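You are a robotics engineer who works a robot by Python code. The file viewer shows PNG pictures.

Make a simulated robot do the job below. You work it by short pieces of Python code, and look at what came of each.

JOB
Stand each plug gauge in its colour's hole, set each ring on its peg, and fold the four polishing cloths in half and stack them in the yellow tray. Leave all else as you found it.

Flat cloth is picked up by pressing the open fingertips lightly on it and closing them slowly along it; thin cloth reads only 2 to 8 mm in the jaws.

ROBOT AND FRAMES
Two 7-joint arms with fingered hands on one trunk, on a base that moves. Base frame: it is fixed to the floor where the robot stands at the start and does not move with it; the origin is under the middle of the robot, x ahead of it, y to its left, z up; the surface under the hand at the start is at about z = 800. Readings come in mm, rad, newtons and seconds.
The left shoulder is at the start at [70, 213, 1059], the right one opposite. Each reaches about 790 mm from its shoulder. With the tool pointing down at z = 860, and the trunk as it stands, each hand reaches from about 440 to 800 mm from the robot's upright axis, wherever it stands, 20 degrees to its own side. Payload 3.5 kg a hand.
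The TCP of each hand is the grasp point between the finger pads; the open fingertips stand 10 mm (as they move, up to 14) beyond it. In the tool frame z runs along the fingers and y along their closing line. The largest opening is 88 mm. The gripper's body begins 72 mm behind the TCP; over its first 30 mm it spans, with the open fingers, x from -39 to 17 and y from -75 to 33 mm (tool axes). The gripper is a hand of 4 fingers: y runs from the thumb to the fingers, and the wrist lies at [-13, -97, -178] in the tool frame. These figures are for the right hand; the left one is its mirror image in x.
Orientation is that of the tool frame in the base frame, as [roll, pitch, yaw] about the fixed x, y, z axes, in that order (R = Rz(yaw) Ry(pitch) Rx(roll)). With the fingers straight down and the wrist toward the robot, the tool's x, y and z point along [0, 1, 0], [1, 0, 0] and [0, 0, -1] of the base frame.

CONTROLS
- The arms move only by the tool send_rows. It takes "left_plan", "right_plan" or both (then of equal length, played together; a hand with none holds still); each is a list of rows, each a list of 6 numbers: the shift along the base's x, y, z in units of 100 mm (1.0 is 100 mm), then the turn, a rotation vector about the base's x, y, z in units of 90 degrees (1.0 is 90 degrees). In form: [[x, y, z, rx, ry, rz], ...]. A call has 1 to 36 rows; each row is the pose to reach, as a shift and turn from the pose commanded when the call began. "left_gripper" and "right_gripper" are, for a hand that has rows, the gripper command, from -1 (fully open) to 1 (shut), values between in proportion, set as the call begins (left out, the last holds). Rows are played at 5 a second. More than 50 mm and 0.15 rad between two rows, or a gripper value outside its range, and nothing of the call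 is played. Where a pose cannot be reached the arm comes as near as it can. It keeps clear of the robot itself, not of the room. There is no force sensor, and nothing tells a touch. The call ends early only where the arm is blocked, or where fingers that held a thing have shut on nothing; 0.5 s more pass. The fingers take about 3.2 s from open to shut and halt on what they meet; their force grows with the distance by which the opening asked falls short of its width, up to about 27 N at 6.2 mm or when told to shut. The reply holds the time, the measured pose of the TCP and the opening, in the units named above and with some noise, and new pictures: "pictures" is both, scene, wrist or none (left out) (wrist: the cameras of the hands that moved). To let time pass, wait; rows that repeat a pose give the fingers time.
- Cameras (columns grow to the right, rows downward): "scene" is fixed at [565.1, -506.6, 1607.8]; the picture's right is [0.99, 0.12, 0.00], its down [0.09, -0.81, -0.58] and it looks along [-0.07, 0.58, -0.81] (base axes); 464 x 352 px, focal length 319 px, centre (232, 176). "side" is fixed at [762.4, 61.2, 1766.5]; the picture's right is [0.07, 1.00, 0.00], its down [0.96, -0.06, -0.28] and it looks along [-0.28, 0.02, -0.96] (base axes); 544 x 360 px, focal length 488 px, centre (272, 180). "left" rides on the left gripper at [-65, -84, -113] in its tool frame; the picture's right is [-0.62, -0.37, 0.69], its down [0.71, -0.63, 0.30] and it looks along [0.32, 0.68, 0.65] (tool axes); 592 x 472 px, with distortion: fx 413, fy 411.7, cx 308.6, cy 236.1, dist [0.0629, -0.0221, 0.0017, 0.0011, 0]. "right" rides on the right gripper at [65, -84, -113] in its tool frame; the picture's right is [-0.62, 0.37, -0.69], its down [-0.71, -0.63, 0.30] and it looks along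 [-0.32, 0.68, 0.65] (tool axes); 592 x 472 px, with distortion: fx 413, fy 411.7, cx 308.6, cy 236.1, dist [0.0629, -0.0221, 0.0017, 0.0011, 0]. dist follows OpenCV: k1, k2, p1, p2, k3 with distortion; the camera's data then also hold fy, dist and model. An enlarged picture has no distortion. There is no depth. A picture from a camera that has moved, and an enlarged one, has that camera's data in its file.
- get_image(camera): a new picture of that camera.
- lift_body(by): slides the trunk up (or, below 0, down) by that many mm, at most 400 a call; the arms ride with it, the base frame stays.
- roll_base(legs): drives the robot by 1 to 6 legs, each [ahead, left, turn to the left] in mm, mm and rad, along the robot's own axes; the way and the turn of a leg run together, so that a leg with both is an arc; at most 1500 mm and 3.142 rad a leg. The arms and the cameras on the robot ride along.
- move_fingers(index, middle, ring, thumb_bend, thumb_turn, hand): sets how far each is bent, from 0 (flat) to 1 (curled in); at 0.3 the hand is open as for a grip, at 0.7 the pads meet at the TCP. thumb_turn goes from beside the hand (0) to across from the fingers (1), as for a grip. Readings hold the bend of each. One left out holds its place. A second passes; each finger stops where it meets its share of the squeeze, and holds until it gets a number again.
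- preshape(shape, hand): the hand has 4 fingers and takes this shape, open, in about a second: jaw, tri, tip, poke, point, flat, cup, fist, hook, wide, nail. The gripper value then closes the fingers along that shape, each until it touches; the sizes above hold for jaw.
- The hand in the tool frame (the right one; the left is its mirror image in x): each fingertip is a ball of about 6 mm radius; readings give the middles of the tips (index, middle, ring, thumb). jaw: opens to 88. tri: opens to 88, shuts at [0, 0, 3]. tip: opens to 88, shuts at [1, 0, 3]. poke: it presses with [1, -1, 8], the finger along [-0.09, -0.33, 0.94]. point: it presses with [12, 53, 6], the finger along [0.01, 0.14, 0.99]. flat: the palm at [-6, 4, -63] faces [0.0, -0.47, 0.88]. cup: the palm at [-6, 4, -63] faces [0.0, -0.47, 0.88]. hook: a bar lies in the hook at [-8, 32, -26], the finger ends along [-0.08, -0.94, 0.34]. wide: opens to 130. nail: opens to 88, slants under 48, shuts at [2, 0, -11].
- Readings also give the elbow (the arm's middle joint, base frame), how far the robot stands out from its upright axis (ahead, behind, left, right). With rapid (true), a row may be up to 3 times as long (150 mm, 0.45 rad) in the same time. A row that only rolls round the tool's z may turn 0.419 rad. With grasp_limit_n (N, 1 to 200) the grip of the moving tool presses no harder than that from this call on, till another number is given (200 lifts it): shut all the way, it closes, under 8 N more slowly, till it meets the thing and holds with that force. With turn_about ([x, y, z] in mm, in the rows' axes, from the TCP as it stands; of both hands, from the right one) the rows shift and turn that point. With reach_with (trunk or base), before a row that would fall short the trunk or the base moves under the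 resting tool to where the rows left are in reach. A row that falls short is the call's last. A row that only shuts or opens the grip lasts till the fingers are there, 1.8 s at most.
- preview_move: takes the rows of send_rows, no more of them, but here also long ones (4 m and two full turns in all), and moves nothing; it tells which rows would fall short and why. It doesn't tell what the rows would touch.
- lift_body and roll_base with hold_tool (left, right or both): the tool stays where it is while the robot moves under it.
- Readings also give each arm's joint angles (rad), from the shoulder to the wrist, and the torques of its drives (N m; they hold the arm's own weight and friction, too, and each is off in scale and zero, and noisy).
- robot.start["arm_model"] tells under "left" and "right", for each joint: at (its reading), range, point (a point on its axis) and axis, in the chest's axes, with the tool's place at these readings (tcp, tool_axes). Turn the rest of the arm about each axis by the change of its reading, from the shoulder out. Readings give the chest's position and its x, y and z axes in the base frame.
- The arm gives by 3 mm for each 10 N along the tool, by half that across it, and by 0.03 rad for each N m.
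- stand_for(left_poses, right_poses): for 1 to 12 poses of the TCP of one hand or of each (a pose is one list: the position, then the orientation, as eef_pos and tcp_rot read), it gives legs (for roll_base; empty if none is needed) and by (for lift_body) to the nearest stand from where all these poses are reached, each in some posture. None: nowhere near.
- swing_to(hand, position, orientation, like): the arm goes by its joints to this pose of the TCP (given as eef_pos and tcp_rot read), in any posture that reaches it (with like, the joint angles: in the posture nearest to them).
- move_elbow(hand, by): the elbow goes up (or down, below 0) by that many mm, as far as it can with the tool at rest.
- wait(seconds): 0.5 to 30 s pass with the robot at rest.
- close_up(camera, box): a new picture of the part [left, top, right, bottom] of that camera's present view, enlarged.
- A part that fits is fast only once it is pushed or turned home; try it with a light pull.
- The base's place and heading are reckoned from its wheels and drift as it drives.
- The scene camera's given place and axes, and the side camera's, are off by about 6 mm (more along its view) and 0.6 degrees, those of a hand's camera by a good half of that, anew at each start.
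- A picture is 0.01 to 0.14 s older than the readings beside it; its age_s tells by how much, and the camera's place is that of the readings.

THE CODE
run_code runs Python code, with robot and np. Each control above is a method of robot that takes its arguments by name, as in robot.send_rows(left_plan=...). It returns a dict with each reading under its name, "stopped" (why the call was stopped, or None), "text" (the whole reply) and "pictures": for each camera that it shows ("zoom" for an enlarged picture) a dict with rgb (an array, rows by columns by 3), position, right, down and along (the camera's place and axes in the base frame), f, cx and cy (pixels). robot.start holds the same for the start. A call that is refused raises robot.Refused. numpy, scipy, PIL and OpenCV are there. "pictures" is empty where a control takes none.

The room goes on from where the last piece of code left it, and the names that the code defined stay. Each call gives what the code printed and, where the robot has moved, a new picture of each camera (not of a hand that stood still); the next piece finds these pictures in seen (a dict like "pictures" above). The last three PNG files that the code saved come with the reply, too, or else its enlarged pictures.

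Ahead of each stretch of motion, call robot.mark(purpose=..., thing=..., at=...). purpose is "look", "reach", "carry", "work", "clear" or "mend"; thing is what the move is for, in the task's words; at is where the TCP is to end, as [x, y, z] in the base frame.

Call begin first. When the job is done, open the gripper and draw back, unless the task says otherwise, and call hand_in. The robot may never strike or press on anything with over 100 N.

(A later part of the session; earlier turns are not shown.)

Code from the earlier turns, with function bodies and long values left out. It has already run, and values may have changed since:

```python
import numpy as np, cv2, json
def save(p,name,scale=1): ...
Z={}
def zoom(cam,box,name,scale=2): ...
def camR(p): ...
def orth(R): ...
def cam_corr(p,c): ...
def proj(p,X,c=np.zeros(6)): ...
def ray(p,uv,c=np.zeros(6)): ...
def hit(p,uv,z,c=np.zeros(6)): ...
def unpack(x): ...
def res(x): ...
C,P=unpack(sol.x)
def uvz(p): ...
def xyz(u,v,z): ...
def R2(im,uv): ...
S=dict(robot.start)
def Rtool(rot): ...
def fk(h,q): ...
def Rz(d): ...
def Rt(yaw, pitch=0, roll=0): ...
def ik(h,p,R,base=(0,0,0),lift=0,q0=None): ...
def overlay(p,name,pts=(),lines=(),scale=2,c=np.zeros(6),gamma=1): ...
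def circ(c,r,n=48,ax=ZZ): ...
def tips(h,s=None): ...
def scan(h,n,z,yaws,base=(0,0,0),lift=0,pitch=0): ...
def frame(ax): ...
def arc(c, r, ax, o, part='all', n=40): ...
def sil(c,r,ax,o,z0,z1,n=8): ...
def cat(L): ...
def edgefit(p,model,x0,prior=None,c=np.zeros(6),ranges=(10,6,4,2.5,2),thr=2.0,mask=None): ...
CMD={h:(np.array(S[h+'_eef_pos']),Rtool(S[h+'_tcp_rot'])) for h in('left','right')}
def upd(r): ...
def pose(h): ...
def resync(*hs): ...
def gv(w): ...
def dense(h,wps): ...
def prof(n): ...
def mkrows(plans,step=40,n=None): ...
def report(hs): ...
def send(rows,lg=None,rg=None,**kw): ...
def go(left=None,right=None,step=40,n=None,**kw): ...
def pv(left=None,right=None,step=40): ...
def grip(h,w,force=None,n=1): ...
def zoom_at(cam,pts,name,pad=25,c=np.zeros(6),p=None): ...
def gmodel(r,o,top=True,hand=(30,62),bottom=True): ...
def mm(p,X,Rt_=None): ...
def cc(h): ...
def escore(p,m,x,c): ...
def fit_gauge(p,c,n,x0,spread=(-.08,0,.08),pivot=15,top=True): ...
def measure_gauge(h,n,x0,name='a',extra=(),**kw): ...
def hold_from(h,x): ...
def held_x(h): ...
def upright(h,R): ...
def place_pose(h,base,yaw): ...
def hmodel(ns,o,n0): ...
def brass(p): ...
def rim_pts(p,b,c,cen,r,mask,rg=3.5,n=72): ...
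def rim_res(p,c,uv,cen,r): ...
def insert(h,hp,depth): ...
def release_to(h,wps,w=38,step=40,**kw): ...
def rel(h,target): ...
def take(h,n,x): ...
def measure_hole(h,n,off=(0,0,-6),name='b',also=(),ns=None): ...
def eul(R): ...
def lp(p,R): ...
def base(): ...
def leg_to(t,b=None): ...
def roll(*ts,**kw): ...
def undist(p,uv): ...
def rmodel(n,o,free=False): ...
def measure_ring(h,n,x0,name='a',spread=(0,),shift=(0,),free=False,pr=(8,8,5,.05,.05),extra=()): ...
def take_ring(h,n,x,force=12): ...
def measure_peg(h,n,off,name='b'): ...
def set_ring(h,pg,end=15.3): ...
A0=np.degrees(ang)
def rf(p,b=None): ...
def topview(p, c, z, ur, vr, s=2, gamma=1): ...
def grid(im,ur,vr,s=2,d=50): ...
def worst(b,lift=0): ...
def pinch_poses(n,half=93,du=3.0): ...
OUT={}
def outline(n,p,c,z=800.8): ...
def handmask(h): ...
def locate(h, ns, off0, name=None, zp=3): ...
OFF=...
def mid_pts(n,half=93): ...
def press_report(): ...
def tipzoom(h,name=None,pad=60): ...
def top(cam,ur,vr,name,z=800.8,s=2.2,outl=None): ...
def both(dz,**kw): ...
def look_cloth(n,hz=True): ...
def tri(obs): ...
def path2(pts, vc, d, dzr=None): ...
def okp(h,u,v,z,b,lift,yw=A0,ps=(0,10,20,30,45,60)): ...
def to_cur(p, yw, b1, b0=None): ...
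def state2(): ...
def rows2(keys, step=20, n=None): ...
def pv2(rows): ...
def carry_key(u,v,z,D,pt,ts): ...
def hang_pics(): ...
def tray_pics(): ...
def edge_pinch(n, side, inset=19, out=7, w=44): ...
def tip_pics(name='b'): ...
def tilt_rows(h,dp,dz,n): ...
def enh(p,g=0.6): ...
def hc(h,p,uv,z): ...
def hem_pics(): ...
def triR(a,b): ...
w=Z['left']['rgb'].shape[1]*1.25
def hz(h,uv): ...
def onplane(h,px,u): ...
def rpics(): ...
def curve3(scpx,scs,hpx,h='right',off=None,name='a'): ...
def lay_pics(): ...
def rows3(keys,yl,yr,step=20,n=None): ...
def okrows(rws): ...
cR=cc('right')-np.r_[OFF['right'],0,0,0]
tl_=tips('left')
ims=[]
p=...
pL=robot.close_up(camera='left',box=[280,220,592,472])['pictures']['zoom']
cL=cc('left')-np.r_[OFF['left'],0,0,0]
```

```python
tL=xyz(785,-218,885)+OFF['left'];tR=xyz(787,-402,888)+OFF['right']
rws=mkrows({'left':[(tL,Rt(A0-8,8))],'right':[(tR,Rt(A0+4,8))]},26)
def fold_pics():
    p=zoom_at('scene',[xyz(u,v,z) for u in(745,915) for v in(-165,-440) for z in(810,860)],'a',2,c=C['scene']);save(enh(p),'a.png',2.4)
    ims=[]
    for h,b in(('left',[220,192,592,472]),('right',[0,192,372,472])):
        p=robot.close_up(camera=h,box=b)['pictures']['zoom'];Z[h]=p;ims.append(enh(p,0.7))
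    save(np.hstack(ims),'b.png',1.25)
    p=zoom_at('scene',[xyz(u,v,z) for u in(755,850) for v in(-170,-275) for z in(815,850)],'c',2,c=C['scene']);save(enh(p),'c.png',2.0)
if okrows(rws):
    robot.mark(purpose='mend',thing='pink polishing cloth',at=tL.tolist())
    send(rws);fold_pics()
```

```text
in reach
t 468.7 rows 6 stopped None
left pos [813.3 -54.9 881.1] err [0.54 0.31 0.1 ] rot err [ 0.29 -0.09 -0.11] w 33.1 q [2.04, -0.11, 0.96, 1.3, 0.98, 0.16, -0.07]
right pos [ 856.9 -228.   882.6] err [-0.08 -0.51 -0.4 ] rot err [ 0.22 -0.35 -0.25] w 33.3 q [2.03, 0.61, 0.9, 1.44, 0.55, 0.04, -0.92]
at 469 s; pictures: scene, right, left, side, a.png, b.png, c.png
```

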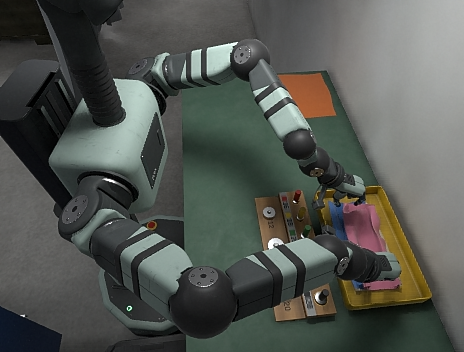

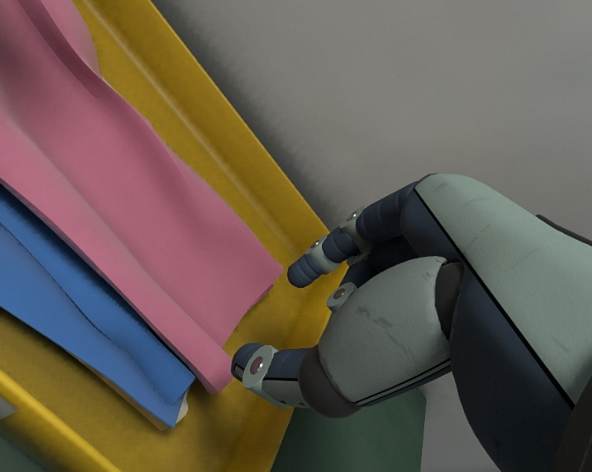

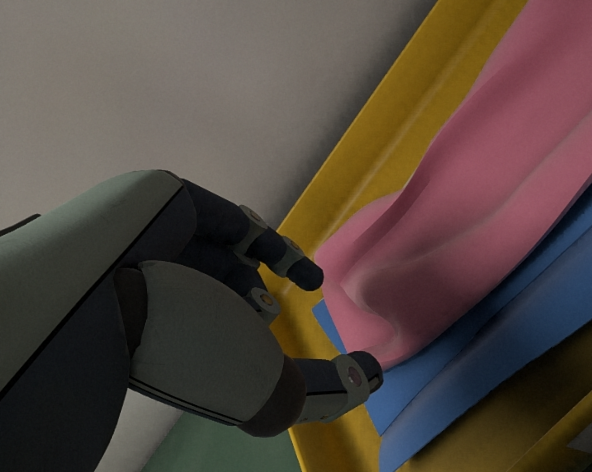

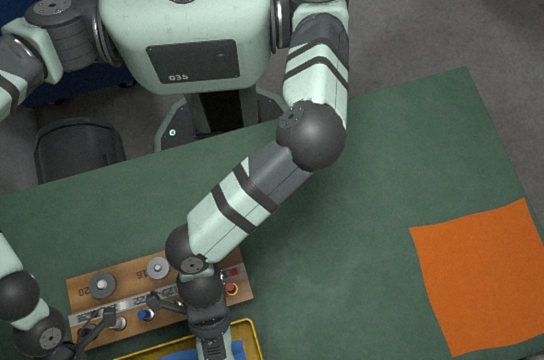

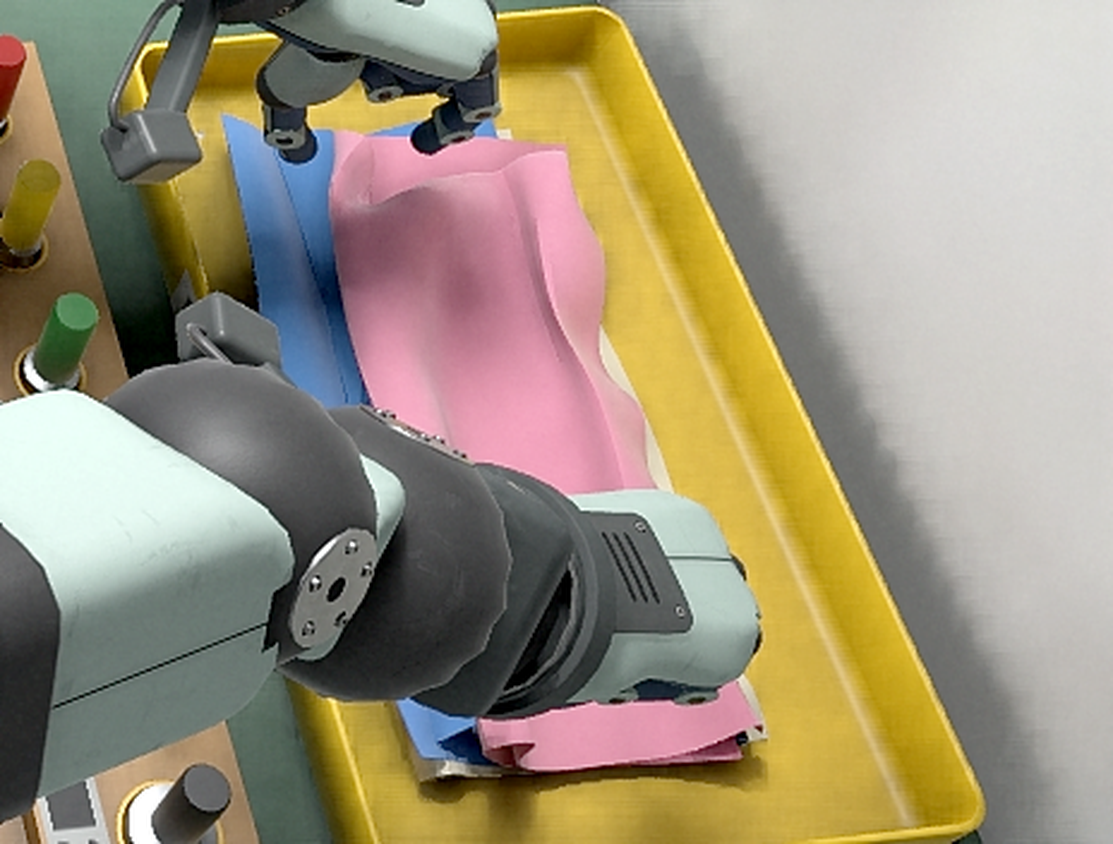

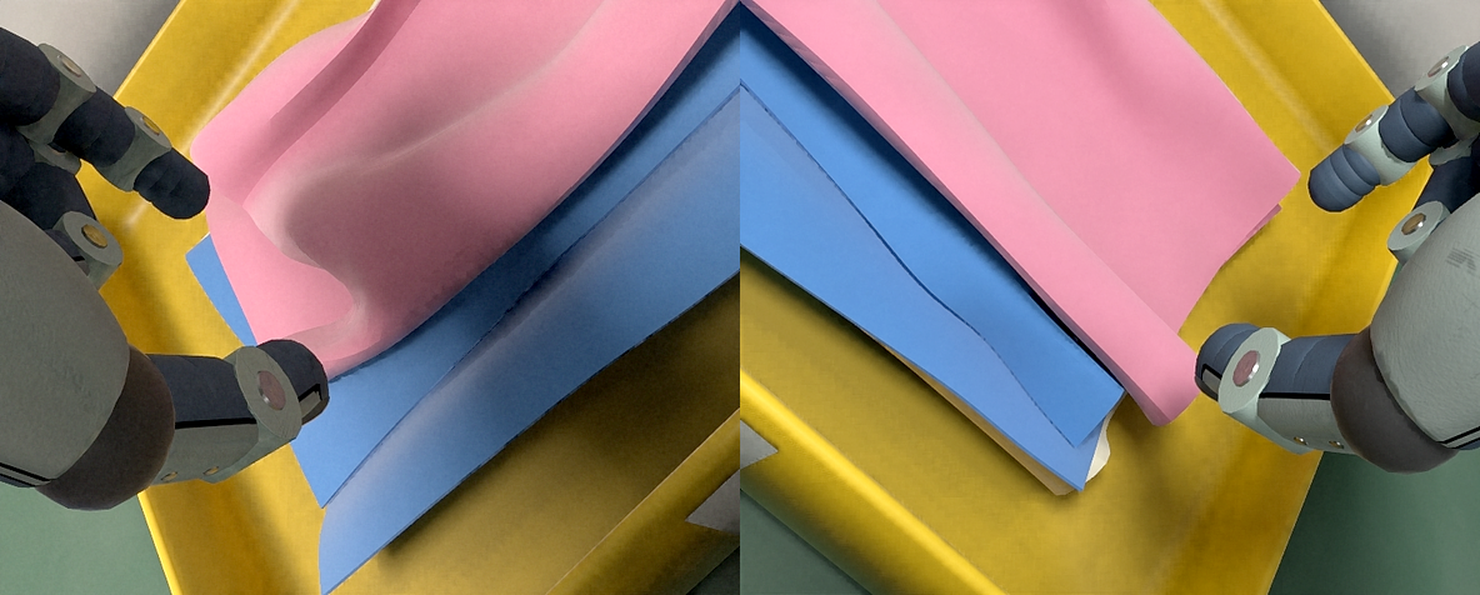

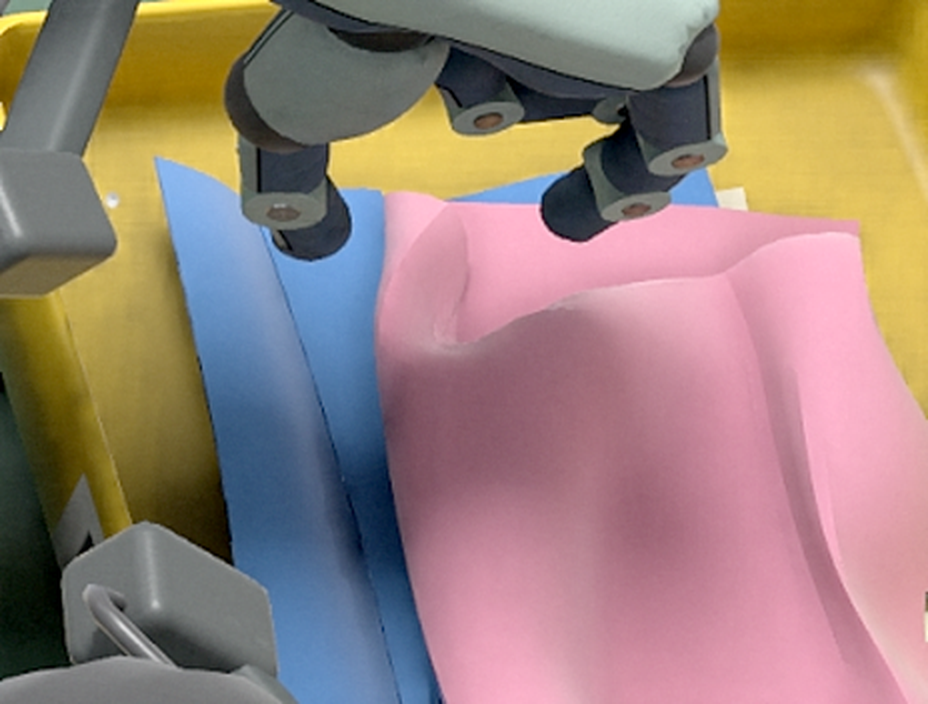

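```python
cL=cc('left')-np.r_[OFF['left'],0,0,0];cR=cc('right')-np.r_[OFF['right'],0,0,0]
def T(nm,img,s,a,h,b):
    X,e=tri([(Z[img],np.array(a)/s,C['scene']),(Z[h],(np.array(b)-[w if h=='right' else 0,0])/1.25,cL if h=='left' else cR)]);print(nm,uvz(X).round(1),e)
T('dimple','c',2,(440,342),'left',(352,325))
T('blue lower L','c',2,(157,157),'left',(322,597))
T('blue hem R','a',2.4,(440,742),'right',(1074,448))
T('blue lower R','a',2.4,(421,757),'right',(1084,489))
T('cream R','a',2.4,(421,780),'right',(1062,494))
T('blue arch R','a',2.4,(474,733),'right',(1124,392))
T('loop near','a',2.4,(484,735),'right',(1160,428))
T('loop far','a',2.4,(533,745),'right',(1200,375))
T('top corner R','a',2.4,(762,722),'right',(1299,173))
T('lower corner R','a',2.4,(741,757),'right',(1281,209))
for px in [(335,378),(400,340),(470,283),(540,220),(610,150),(680,70)]:
    print('L near sil',[hc('left',Z['left'],np.array(px)/1.25,z).round(0).tolist() for z in (825,833,841)])
for px in [(1158,428),(1090,355),(1020,280),(940,195),(860,110),(790,45)]:
    print('R near sil',[hc('right',Z['right'],(np.array(px)-[w,0])/1.25,z).round(0).tolist() for z in (825,833,841)])
for px in [(385,200),(384,280),(376,340),(385,450),(400,550),(425,650),(445,703)]:
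    print('scene near sil',[uvz(hit(Z['c'],np.array(px)/2,z,C['scene'])).round(0).tolist() for z in (825,833,841)])
p=zoom_at('scene',[xyz(u,v,z) for u in(750,830) for v in(-405,-435) for z in(808,850)],'c2',2,c=C['scene']);save(enh(p),'c.png',2.0)
```

```text
dimple [ 816.3 -203.7  802.6] [1.6, 1.6]
blue lower L [ 760.3 -174.5  831.4] [1.4, 1.4]
blue hem R [ 769.9 -413.6  814.3] [1.4, 1.4]
blue lower R [ 761.2 -418.8  819.2] [0.2, 0.2]
cream R [ 765.1 -421.9  802.9] [0.5, 0.5]
blue arch R [ 781.2 -413.3  821.5] [0.6, 0.6]
loop near [ 775.2 -418.9  836. ] [1.8, 1.8]
loop far [ 792.6 -422.5  832.5] [0.8, 0.8]
top corner R [ 874.8 -420.9  825. ] [0.3, 0.3]
lower corner R [ 870.4 -427.9  812.7] [0.1, 0.1]
L near sil [[795.0, -199.0, 825.0], [789.0, -203.0, 833.0], [783.0, -207.0, 841.0]]
L near sil [[789.0, -217.0, 825.0], [783.0, -220.0, 833.0], [778.0, -223.0, 841.0]]
L near sil [[785.0, -237.0, 825.0], [780.0, -239.0, 833.0], [774.0, -241.0, 841.0]]
L near sil [[782.0, -257.0, 825.0], [777.0, -257.0, 833.0], [772.0, -258.0, 841.0]]
L near sil [[781.0, -276.0, 825.0], [776.0, -276.0, 833.0], [771.0, -275.0, 841.0]]
L near sil [[781.0, -295.0, 825.0], [776.0, -294.0, 833.0], [771.0, -293.0, 841.0]]
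R near sil [[779.0, -424.0, 825.0], [775.0, -420.0, 833.0], [770.0, -416.0, 841.0]]
R near sil [[780.0, -400.0, 825.0], [776.0, -397.0, 833.0], [771.0, -395.0, 841.0]]
R near sil [[781.0, -377.0, 825.0], [777.0, -376.0, 833.0], [772.0, -374.0, 841.0]]
R near sil [[783.0, -353.0, 825.0], [778.0, -352.0, 833.0], [773.0, -352.0, 841.0]]
R near sil [[784.0, -330.0, 825.0], [779.0, -331.0, 833.0], [774.0, -331.0, 841.0]]
R near sil [[783.0, -312.0, 825.0], [778.0, -314.0, 833.0], [773.0, -315.0, 841.0]]
scene near sil [[804.0, -186.0, 825.0], [800.0, -190.0, 833.0], [796.0, -195.0, 841.0]]
scene near sil [[798.0, -203.0, 825.0], [795.0, -207.0, 833.0], [791.0, -212.0, 841.0]]
scene near sil [[793.0, -215.0, 825.0], [789.0, -220.0, 833.0], [786.0, -224.0, 841.0]]
scene near sil [[788.0, -238.0, 825.0], [784.0, -242.0, 833.0], [780.0, -246.0, 841.0]]
scene near sil [[784.0, -258.0, 825.0], [780.0, -262.0, 833.0], [777.0, -266.0, 841.0]]
scene near sil [[782.0, -278.0, 825.0], [779.0, -281.0, 833.0], [775.0, -285.0, 841.0]]
scene near sil [[783.0, -288.0, 825.0], [779.0, -292.0, 833.0], [775.0, -295.0, 841.0]]
at 469 s; pictures: c.png
```

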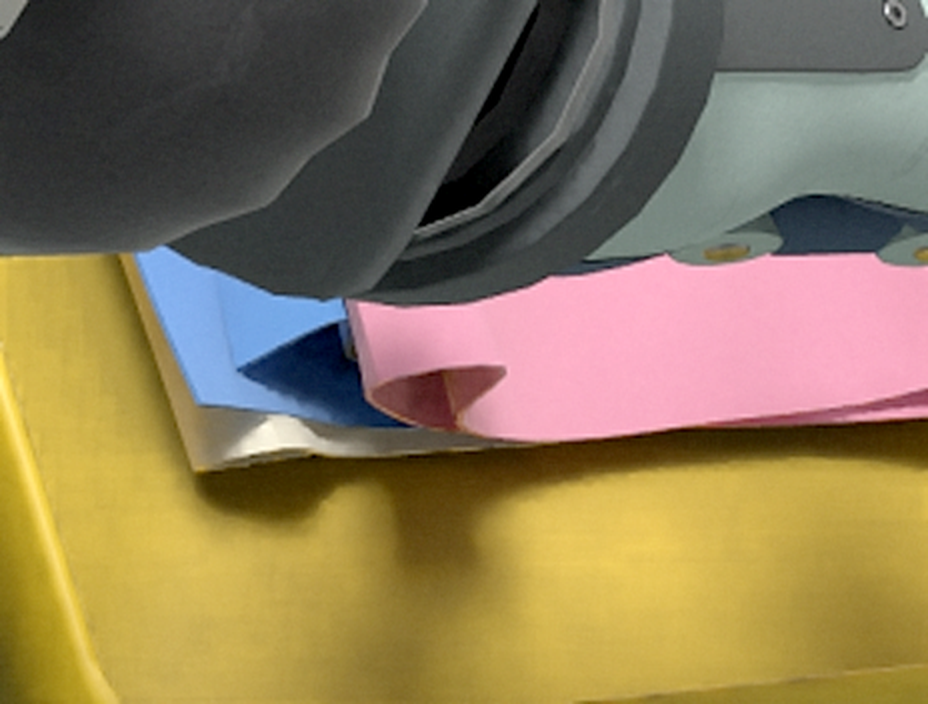

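```python
tL=xyz(720,-10,985)+OFF['left'];tR=xyz(877,-216,860)+OFF['right']
rws=mkrows({'left':[(xyz(770,-150,930)+OFF['left'],Rt(A0-8,8)),(tL,Rt(A0-8,8))],'right':[(xyz(815,-340,888)+OFF['right'],Rt(A0+4,6)),(xyz(865,-235,880)+OFF['right'],Rt(A0+4,3)),(tR,Rt(A0+4,2))]},36)
def cpics():
    p=zoom_at('scene',[xyz(u,v,z) for u in(780,930) for v in(-165,-300) for z in(810,880)],'a',2,c=C['scene']);save(enh(p),'a.png',2.0)
    p=robot.close_up(camera='right',box=[60,180,420,472])['pictures']['zoom'];Z['right']=p;save(enh(p,0.7),'b.png',1.8)
if okrows(rws):
    robot.mark(purpose='mend',thing='pink polishing cloth',at=tR.tolist())
    send(rws,rg=26);cpics();print([uvz(t-OFF['right']) for t in tips('right')])
```

```text
in reach
t 471.9 rows 10 stopped None
left pos [703.8 132.5 981.5] err [ 0.77 -0.57  0.5 ] rot err [-0.    0.   -0.06] w 33.1 q [2.48, 0.6, 0.99, 2.09, 1.12, 0.17, -0.1]
right pos [903.5 -26.8 855.8] err [ 0.25 -0.69  0.8 ] rot err [ 0.17 -0.17 -0.31] w 25.4 q [1.76, -0.18, 0.84, 0.53, 0.68, -0.32, -0.76]
[array([ 895.43, -216.35,  858.  ]), array([ 873.39, -224.97,  900.15]), array([ 870.91, -237.87,  907.9 ]), array([ 858.06, -217.95,  857.06])]
at 472 s; pictures: scene, right, left, side, a.png, b.png
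```

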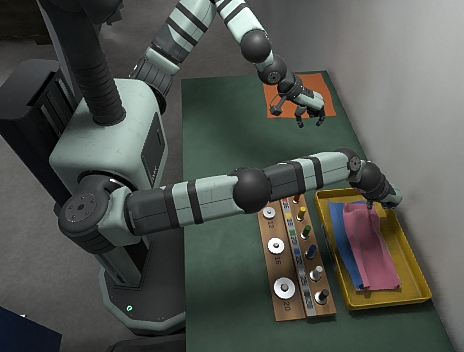

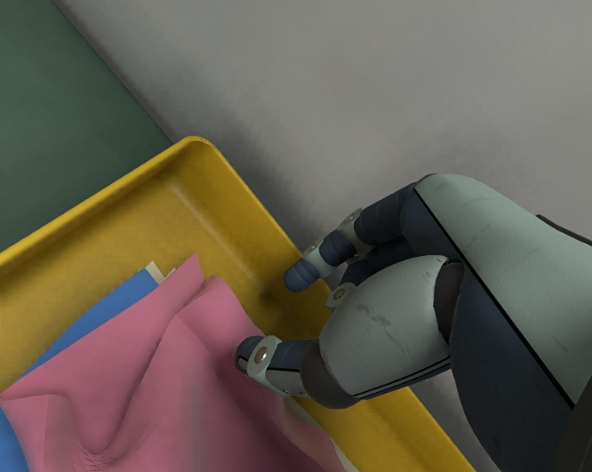

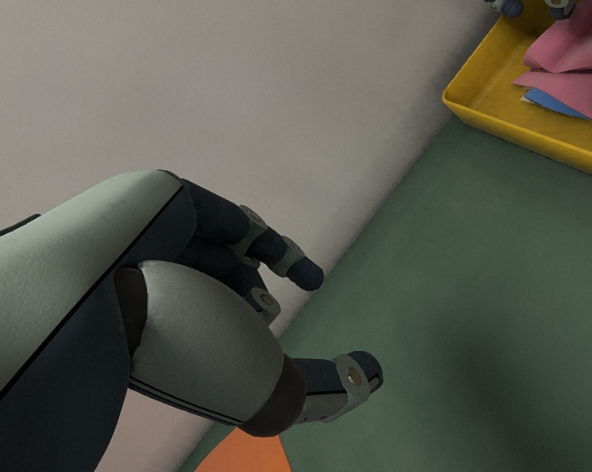

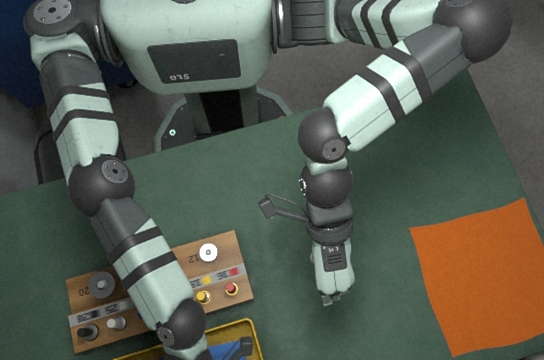

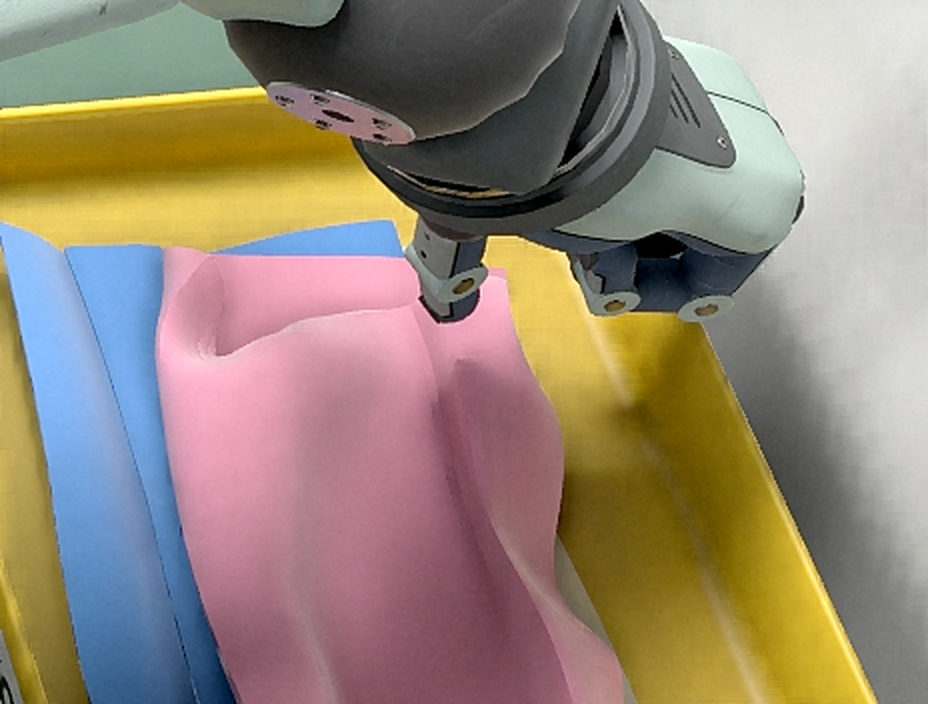

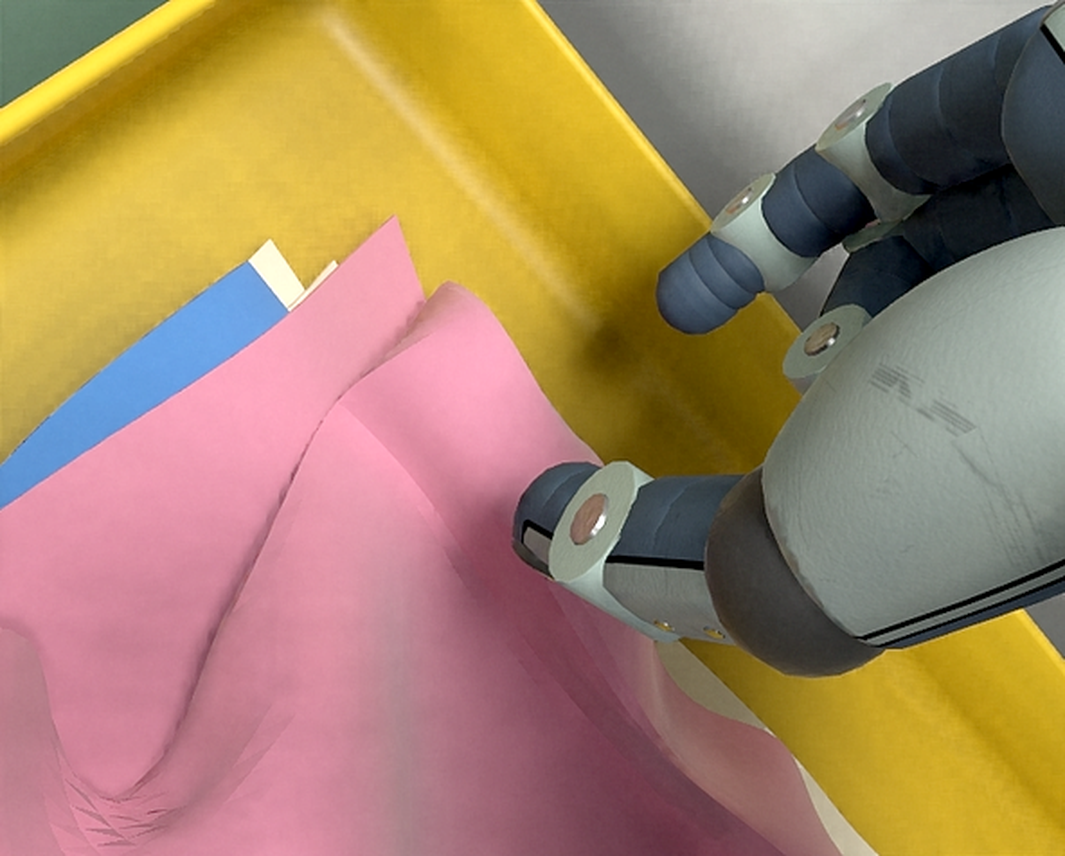

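```python
p=robot.close_up(camera='left',box=[490,0,592,130])['pictures']['zoom'];Z['left']=p;save(enh(p,0.8),'a.png',1.8)
p=robot.close_up(camera='right',box=[0,240,260,472])['pictures']['zoom'];Z['rightz']=p;save(enh(p,0.9),'b.png',1.8)
for nm,px in [('lower corner',(396,215)),('top corner',(422,300)),('roll top',(448,282)),('edge',(485,305)),('edge',(545,395)),('foot',(340,398)),('foot',(280,510)),('foot',(210,640)),('dimple',(120,798)),('foot',(55,745)),('fold end',(10,628))]:
    print(nm,[hc('right',Z['right'],np.array(px)/1.8,z).round(0).tolist() for z in (810,818,828)])
```

```text
lower corner [[901.0, -185.0, 810.0], [896.0, -184.0, 818.0], [888.0, -182.0, 828.0]]
top corner [[894.0, -197.0, 810.0], [889.0, -195.0, 818.0], [882.0, -193.0, 828.0]]
roll top [[900.0, -199.0, 810.0], [894.0, -197.0, 818.0], [887.0, -194.0, 828.0]]
edge [[902.0, -206.0, 810.0], [897.0, -204.0, 818.0], [889.0, -201.0, 828.0]]
edge [[899.0, -224.0, 810.0], [894.0, -221.0, 818.0], [887.0, -217.0, 828.0]]
foot [[872.0, -198.0, 810.0], [868.0, -196.0, 818.0], [863.0, -193.0, 828.0]]
foot [[854.0, -202.0, 810.0], [851.0, -200.0, 818.0], [847.0, -197.0, 828.0]]
foot [[836.0, -206.0, 810.0], [834.0, -204.0, 818.0], [831.0, -201.0, 828.0]]
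dimple [[817.0, -210.0, 810.0], [816.0, -207.0, 818.0], [814.0, -204.0, 828.0]]
foot [[817.0, -199.0, 810.0], [816.0, -197.0, 818.0], [814.0, -195.0, 828.0]]
fold end [[823.0, -186.0, 810.0], [821.0, -185.0, 818.0], [819.0, -183.0, 828.0]]
at 472 s; pictures: a.png, b.png
```

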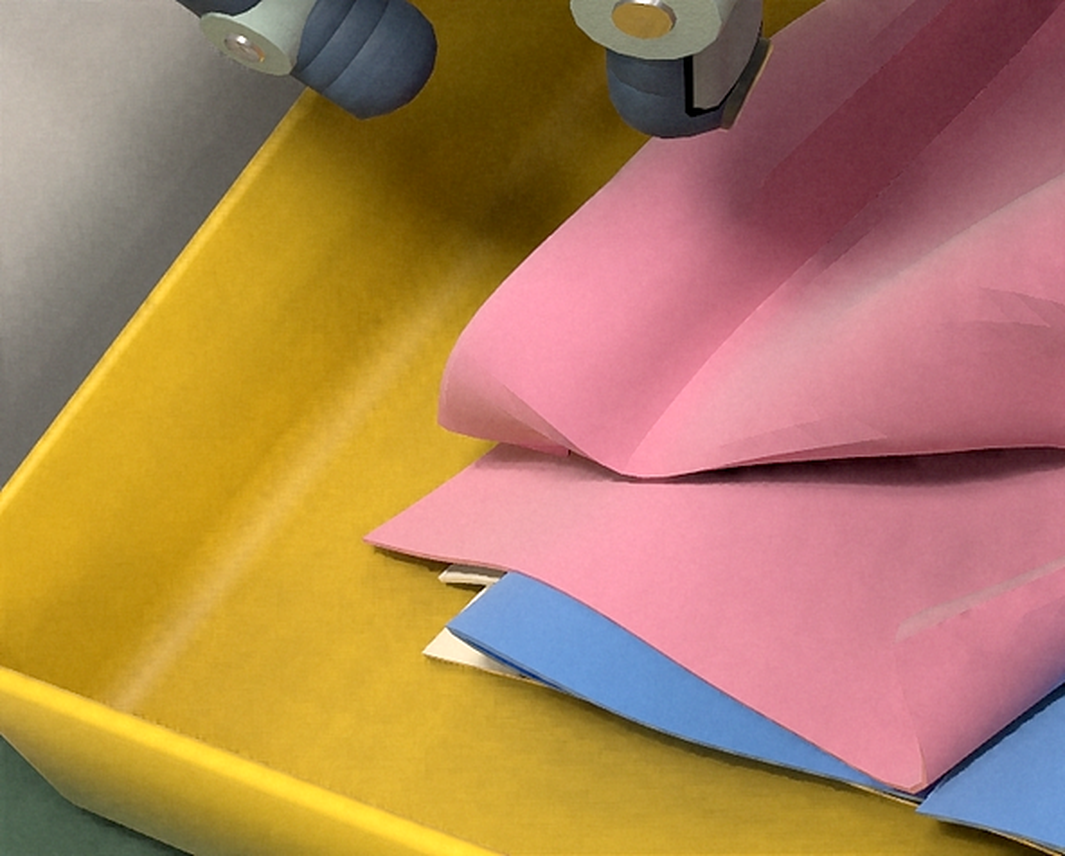

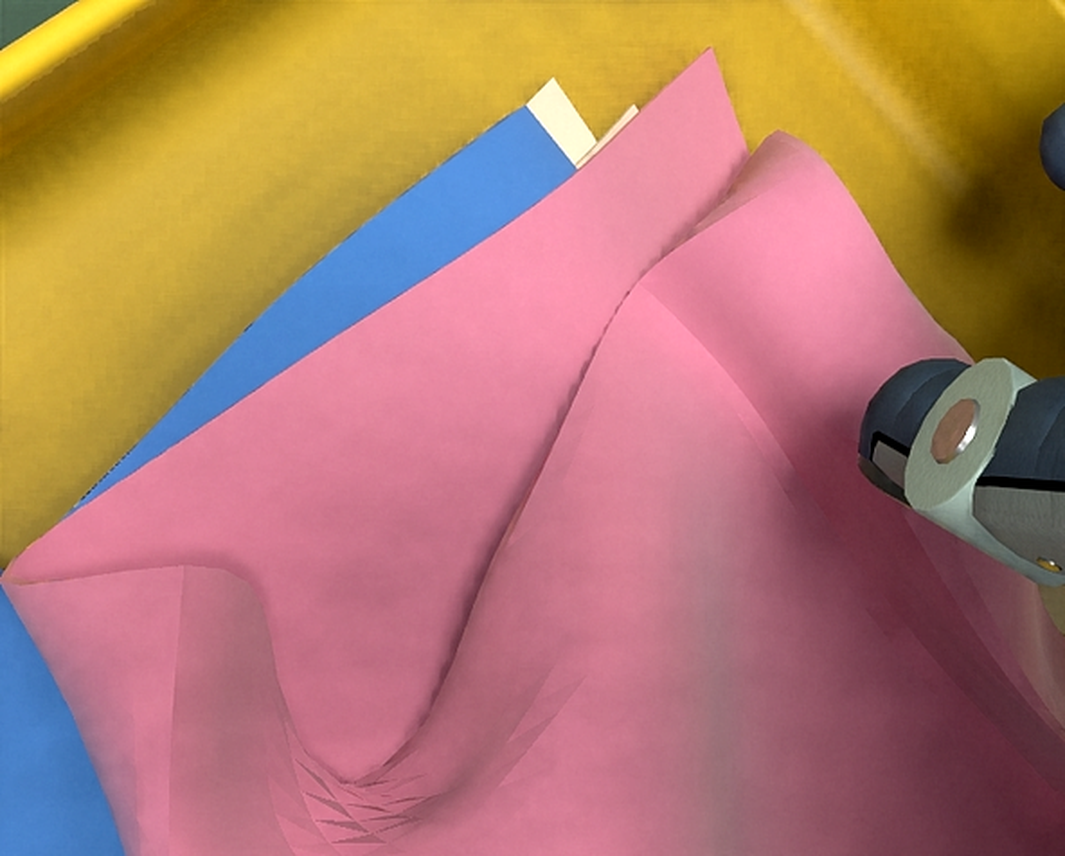

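```python
cL=cc('left')-np.r_[OFF['left'],0,0,0];cR=cc('right')-np.r_[OFF['right'],0,0,0]
for nm,a,b in [('lower corner',(364,540),(710,47)),('C',(440,420),(768,137)),('crease foot',(630,478),(640,283)),('cream',(424,655),(554,78)),('blue',(447,628),(526,105)),('fold end',(918,790),(3,578))]:
    X,e=tri([(Z['left'],np.array(a)/1.8,cL),(Z['rightz'],np.array(b)/1.8,cR)]);print(nm,uvz(X).round(1),e)
tR=xyz(880,-207,825)+OFF['right'];Rr_=Rt(A0+4,0)
rws=mkrows({'right':[(xyz(880,-207,846)+OFF['right'],Rr_),(tR,Rr_)]},12)
if okrows(rws):
    robot.mark(purpose='mend',thing='pink polishing cloth',at=tR.tolist())
    send(rws);cpics();print([uvz(t-OFF['right']) for t in tips('right')])
    p=robot.close_up(camera='left',box=[490,0,592,130])['pictures']['zoom'];Z['left']=p;save(enh(p,0.8),'c.png',1.8)
```

```text
lower corner [ 892.9 -182.5  821.9] [0.4, 0.4]
C [ 880.5 -191.5  835.9] [0.3, 0.3]
crease foot [ 864.4 -195.3  823.1] [0.4, 0.4]
cream [ 878.4 -173.4  816.3] [0.3, 0.3]
blue [ 867.1 -172.3  827.7] [0.3, 0.3]
fold end [ 810.5 -172.4  819.6] [0.2, 0.2]
in reach
t 473.4 rows 6 stopped None
right pos [905.1 -16.9 819.7] err [ 0.93 -0.24 -0.3 ] rot err [-0.07 -0.36 -0.2 ] w 25.4 q [1.64, -0.31, 0.5, 0.33, 0.49, -0.53, -0.52]
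[array([ 899.09, -207.04,  821.3 ]), array([ 878.46, -215.4 ,  864.21]), array([ 876.26, -228.25,  872.13]), array([ 861.72, -208.72,  821.59])]
at 473 s; pictures: scene, right, side, a.png, b.png, c.png
```

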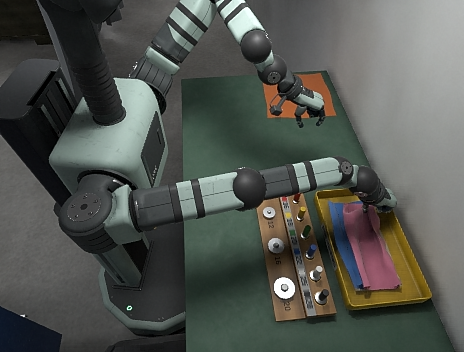

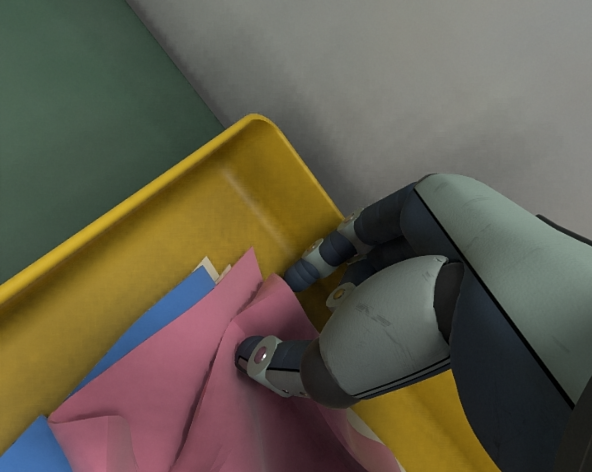

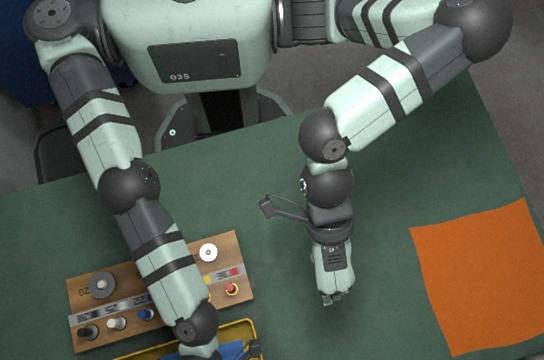

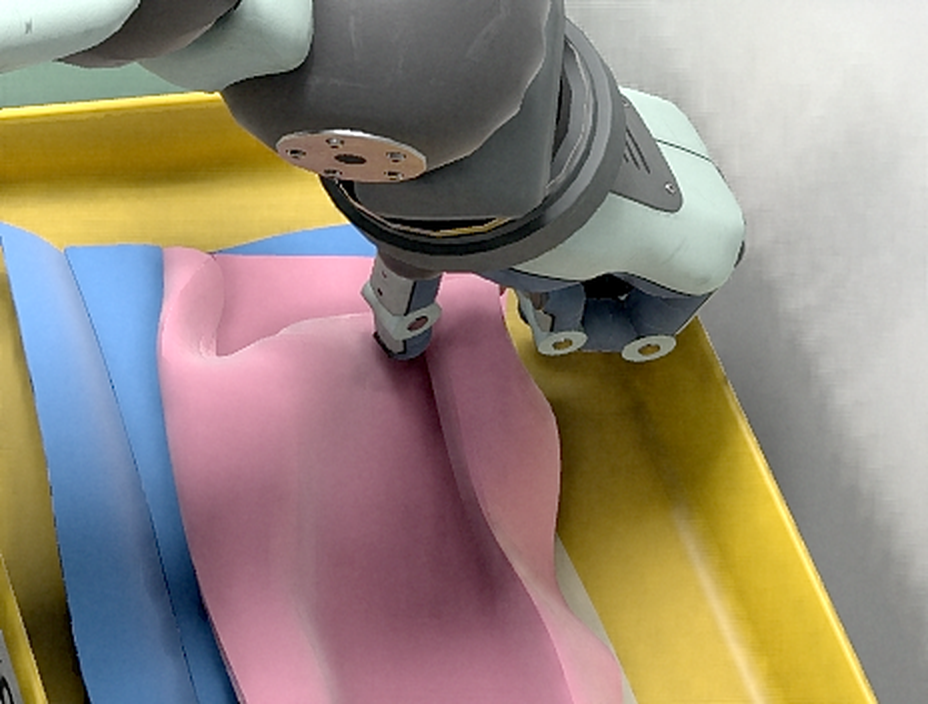

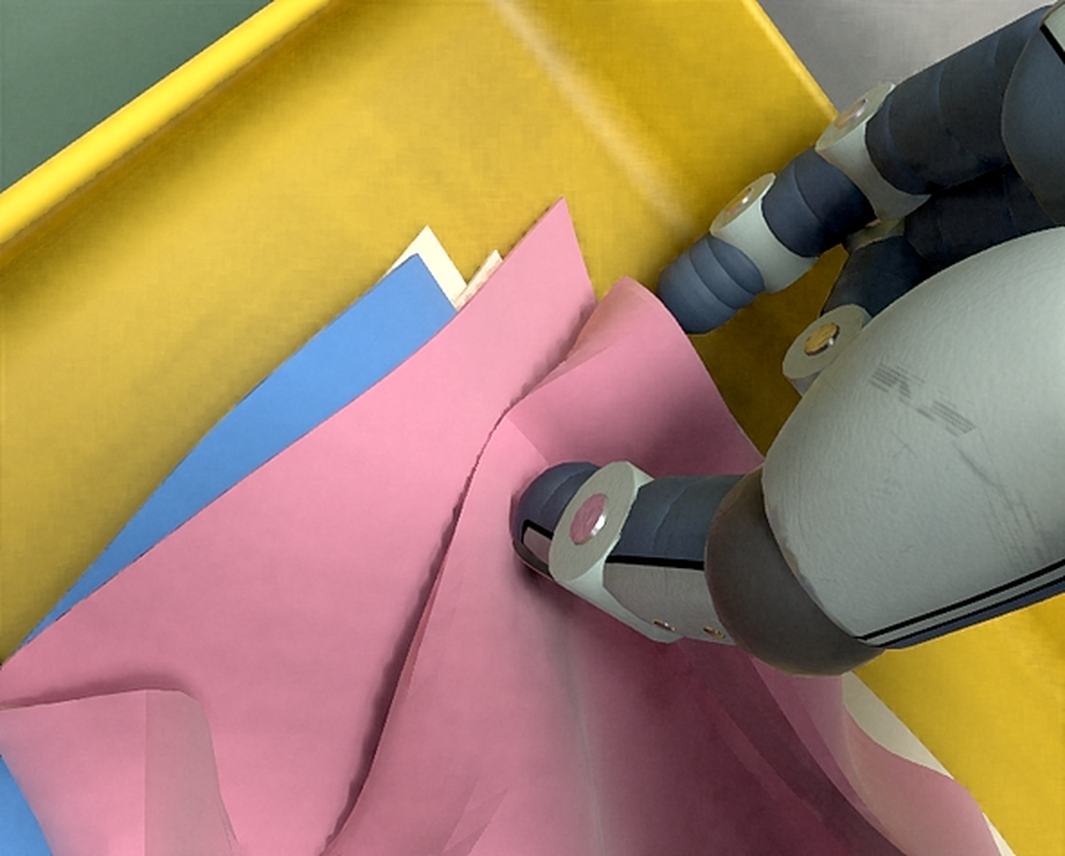

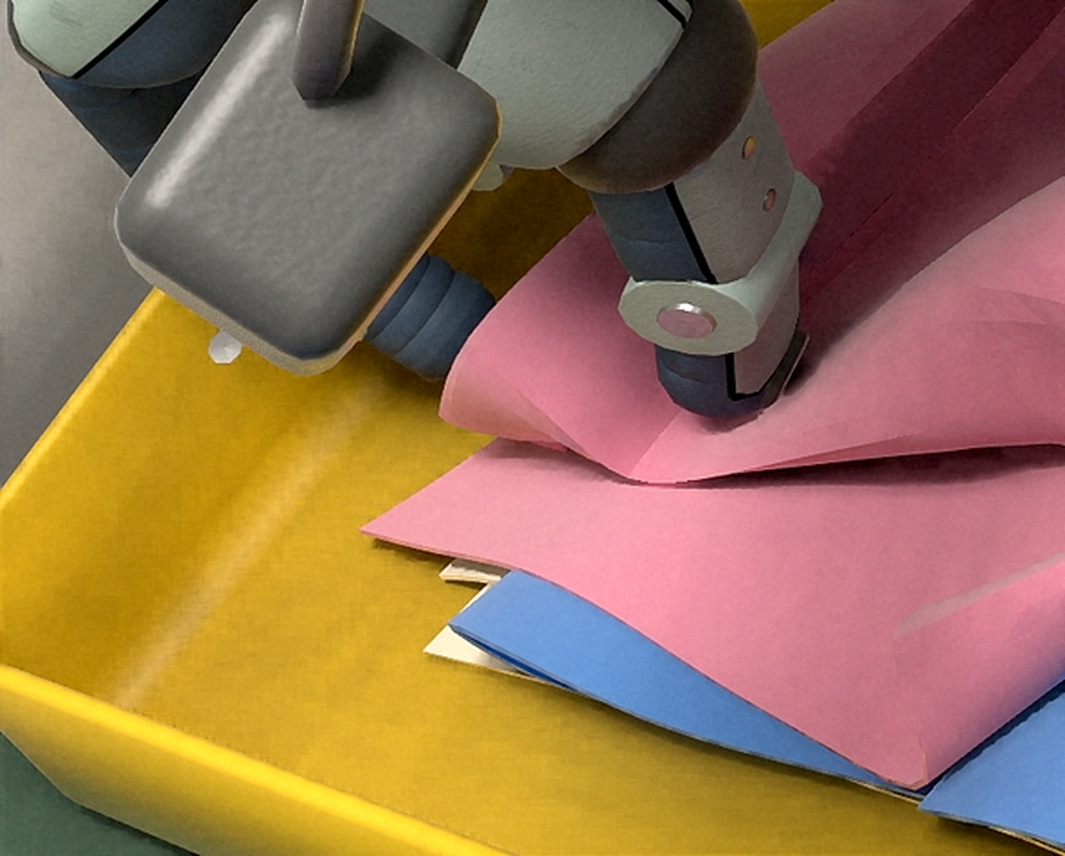

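```python
robot.mark(purpose='mend',thing='pink polishing cloth',at=(CMD['right'][0]).tolist())
rws=np.array([[0,0,0,0,0,0]]*3+[[0,0,0.01,0,0,0],[0,0,0.02,0,0,0],[0,0,0.02,0,0,0]],float)
send({'right':rws},rg=0,grasp_limit_n=6);cpics();print(S['right_fingertips'])
p=robot.close_up(camera='left',box=[490,0,592,130])['pictures']['zoom'];Z['left']=p;save(enh(p,0.8),'c.png',1.8)
```

```text
t 476.3 rows 6 stopped None
right pos [904.7 -16.3 821.8] err [ 0.53  0.36 -0.2 ] rot err [-0.   -0.39 -0.2 ] w 0.0 q [1.66, -0.3, 0.5, 0.38, 0.48, -0.52, -0.5]
[[1.0, 7.3, 3.9], [-8.1, -1.6, -49.8], [-21.2, -4.2, -54.9], [-0.3, -5.0, 3.7]]
at 476 s; pictures: scene, right, side, a.png, b.png, c.png
```

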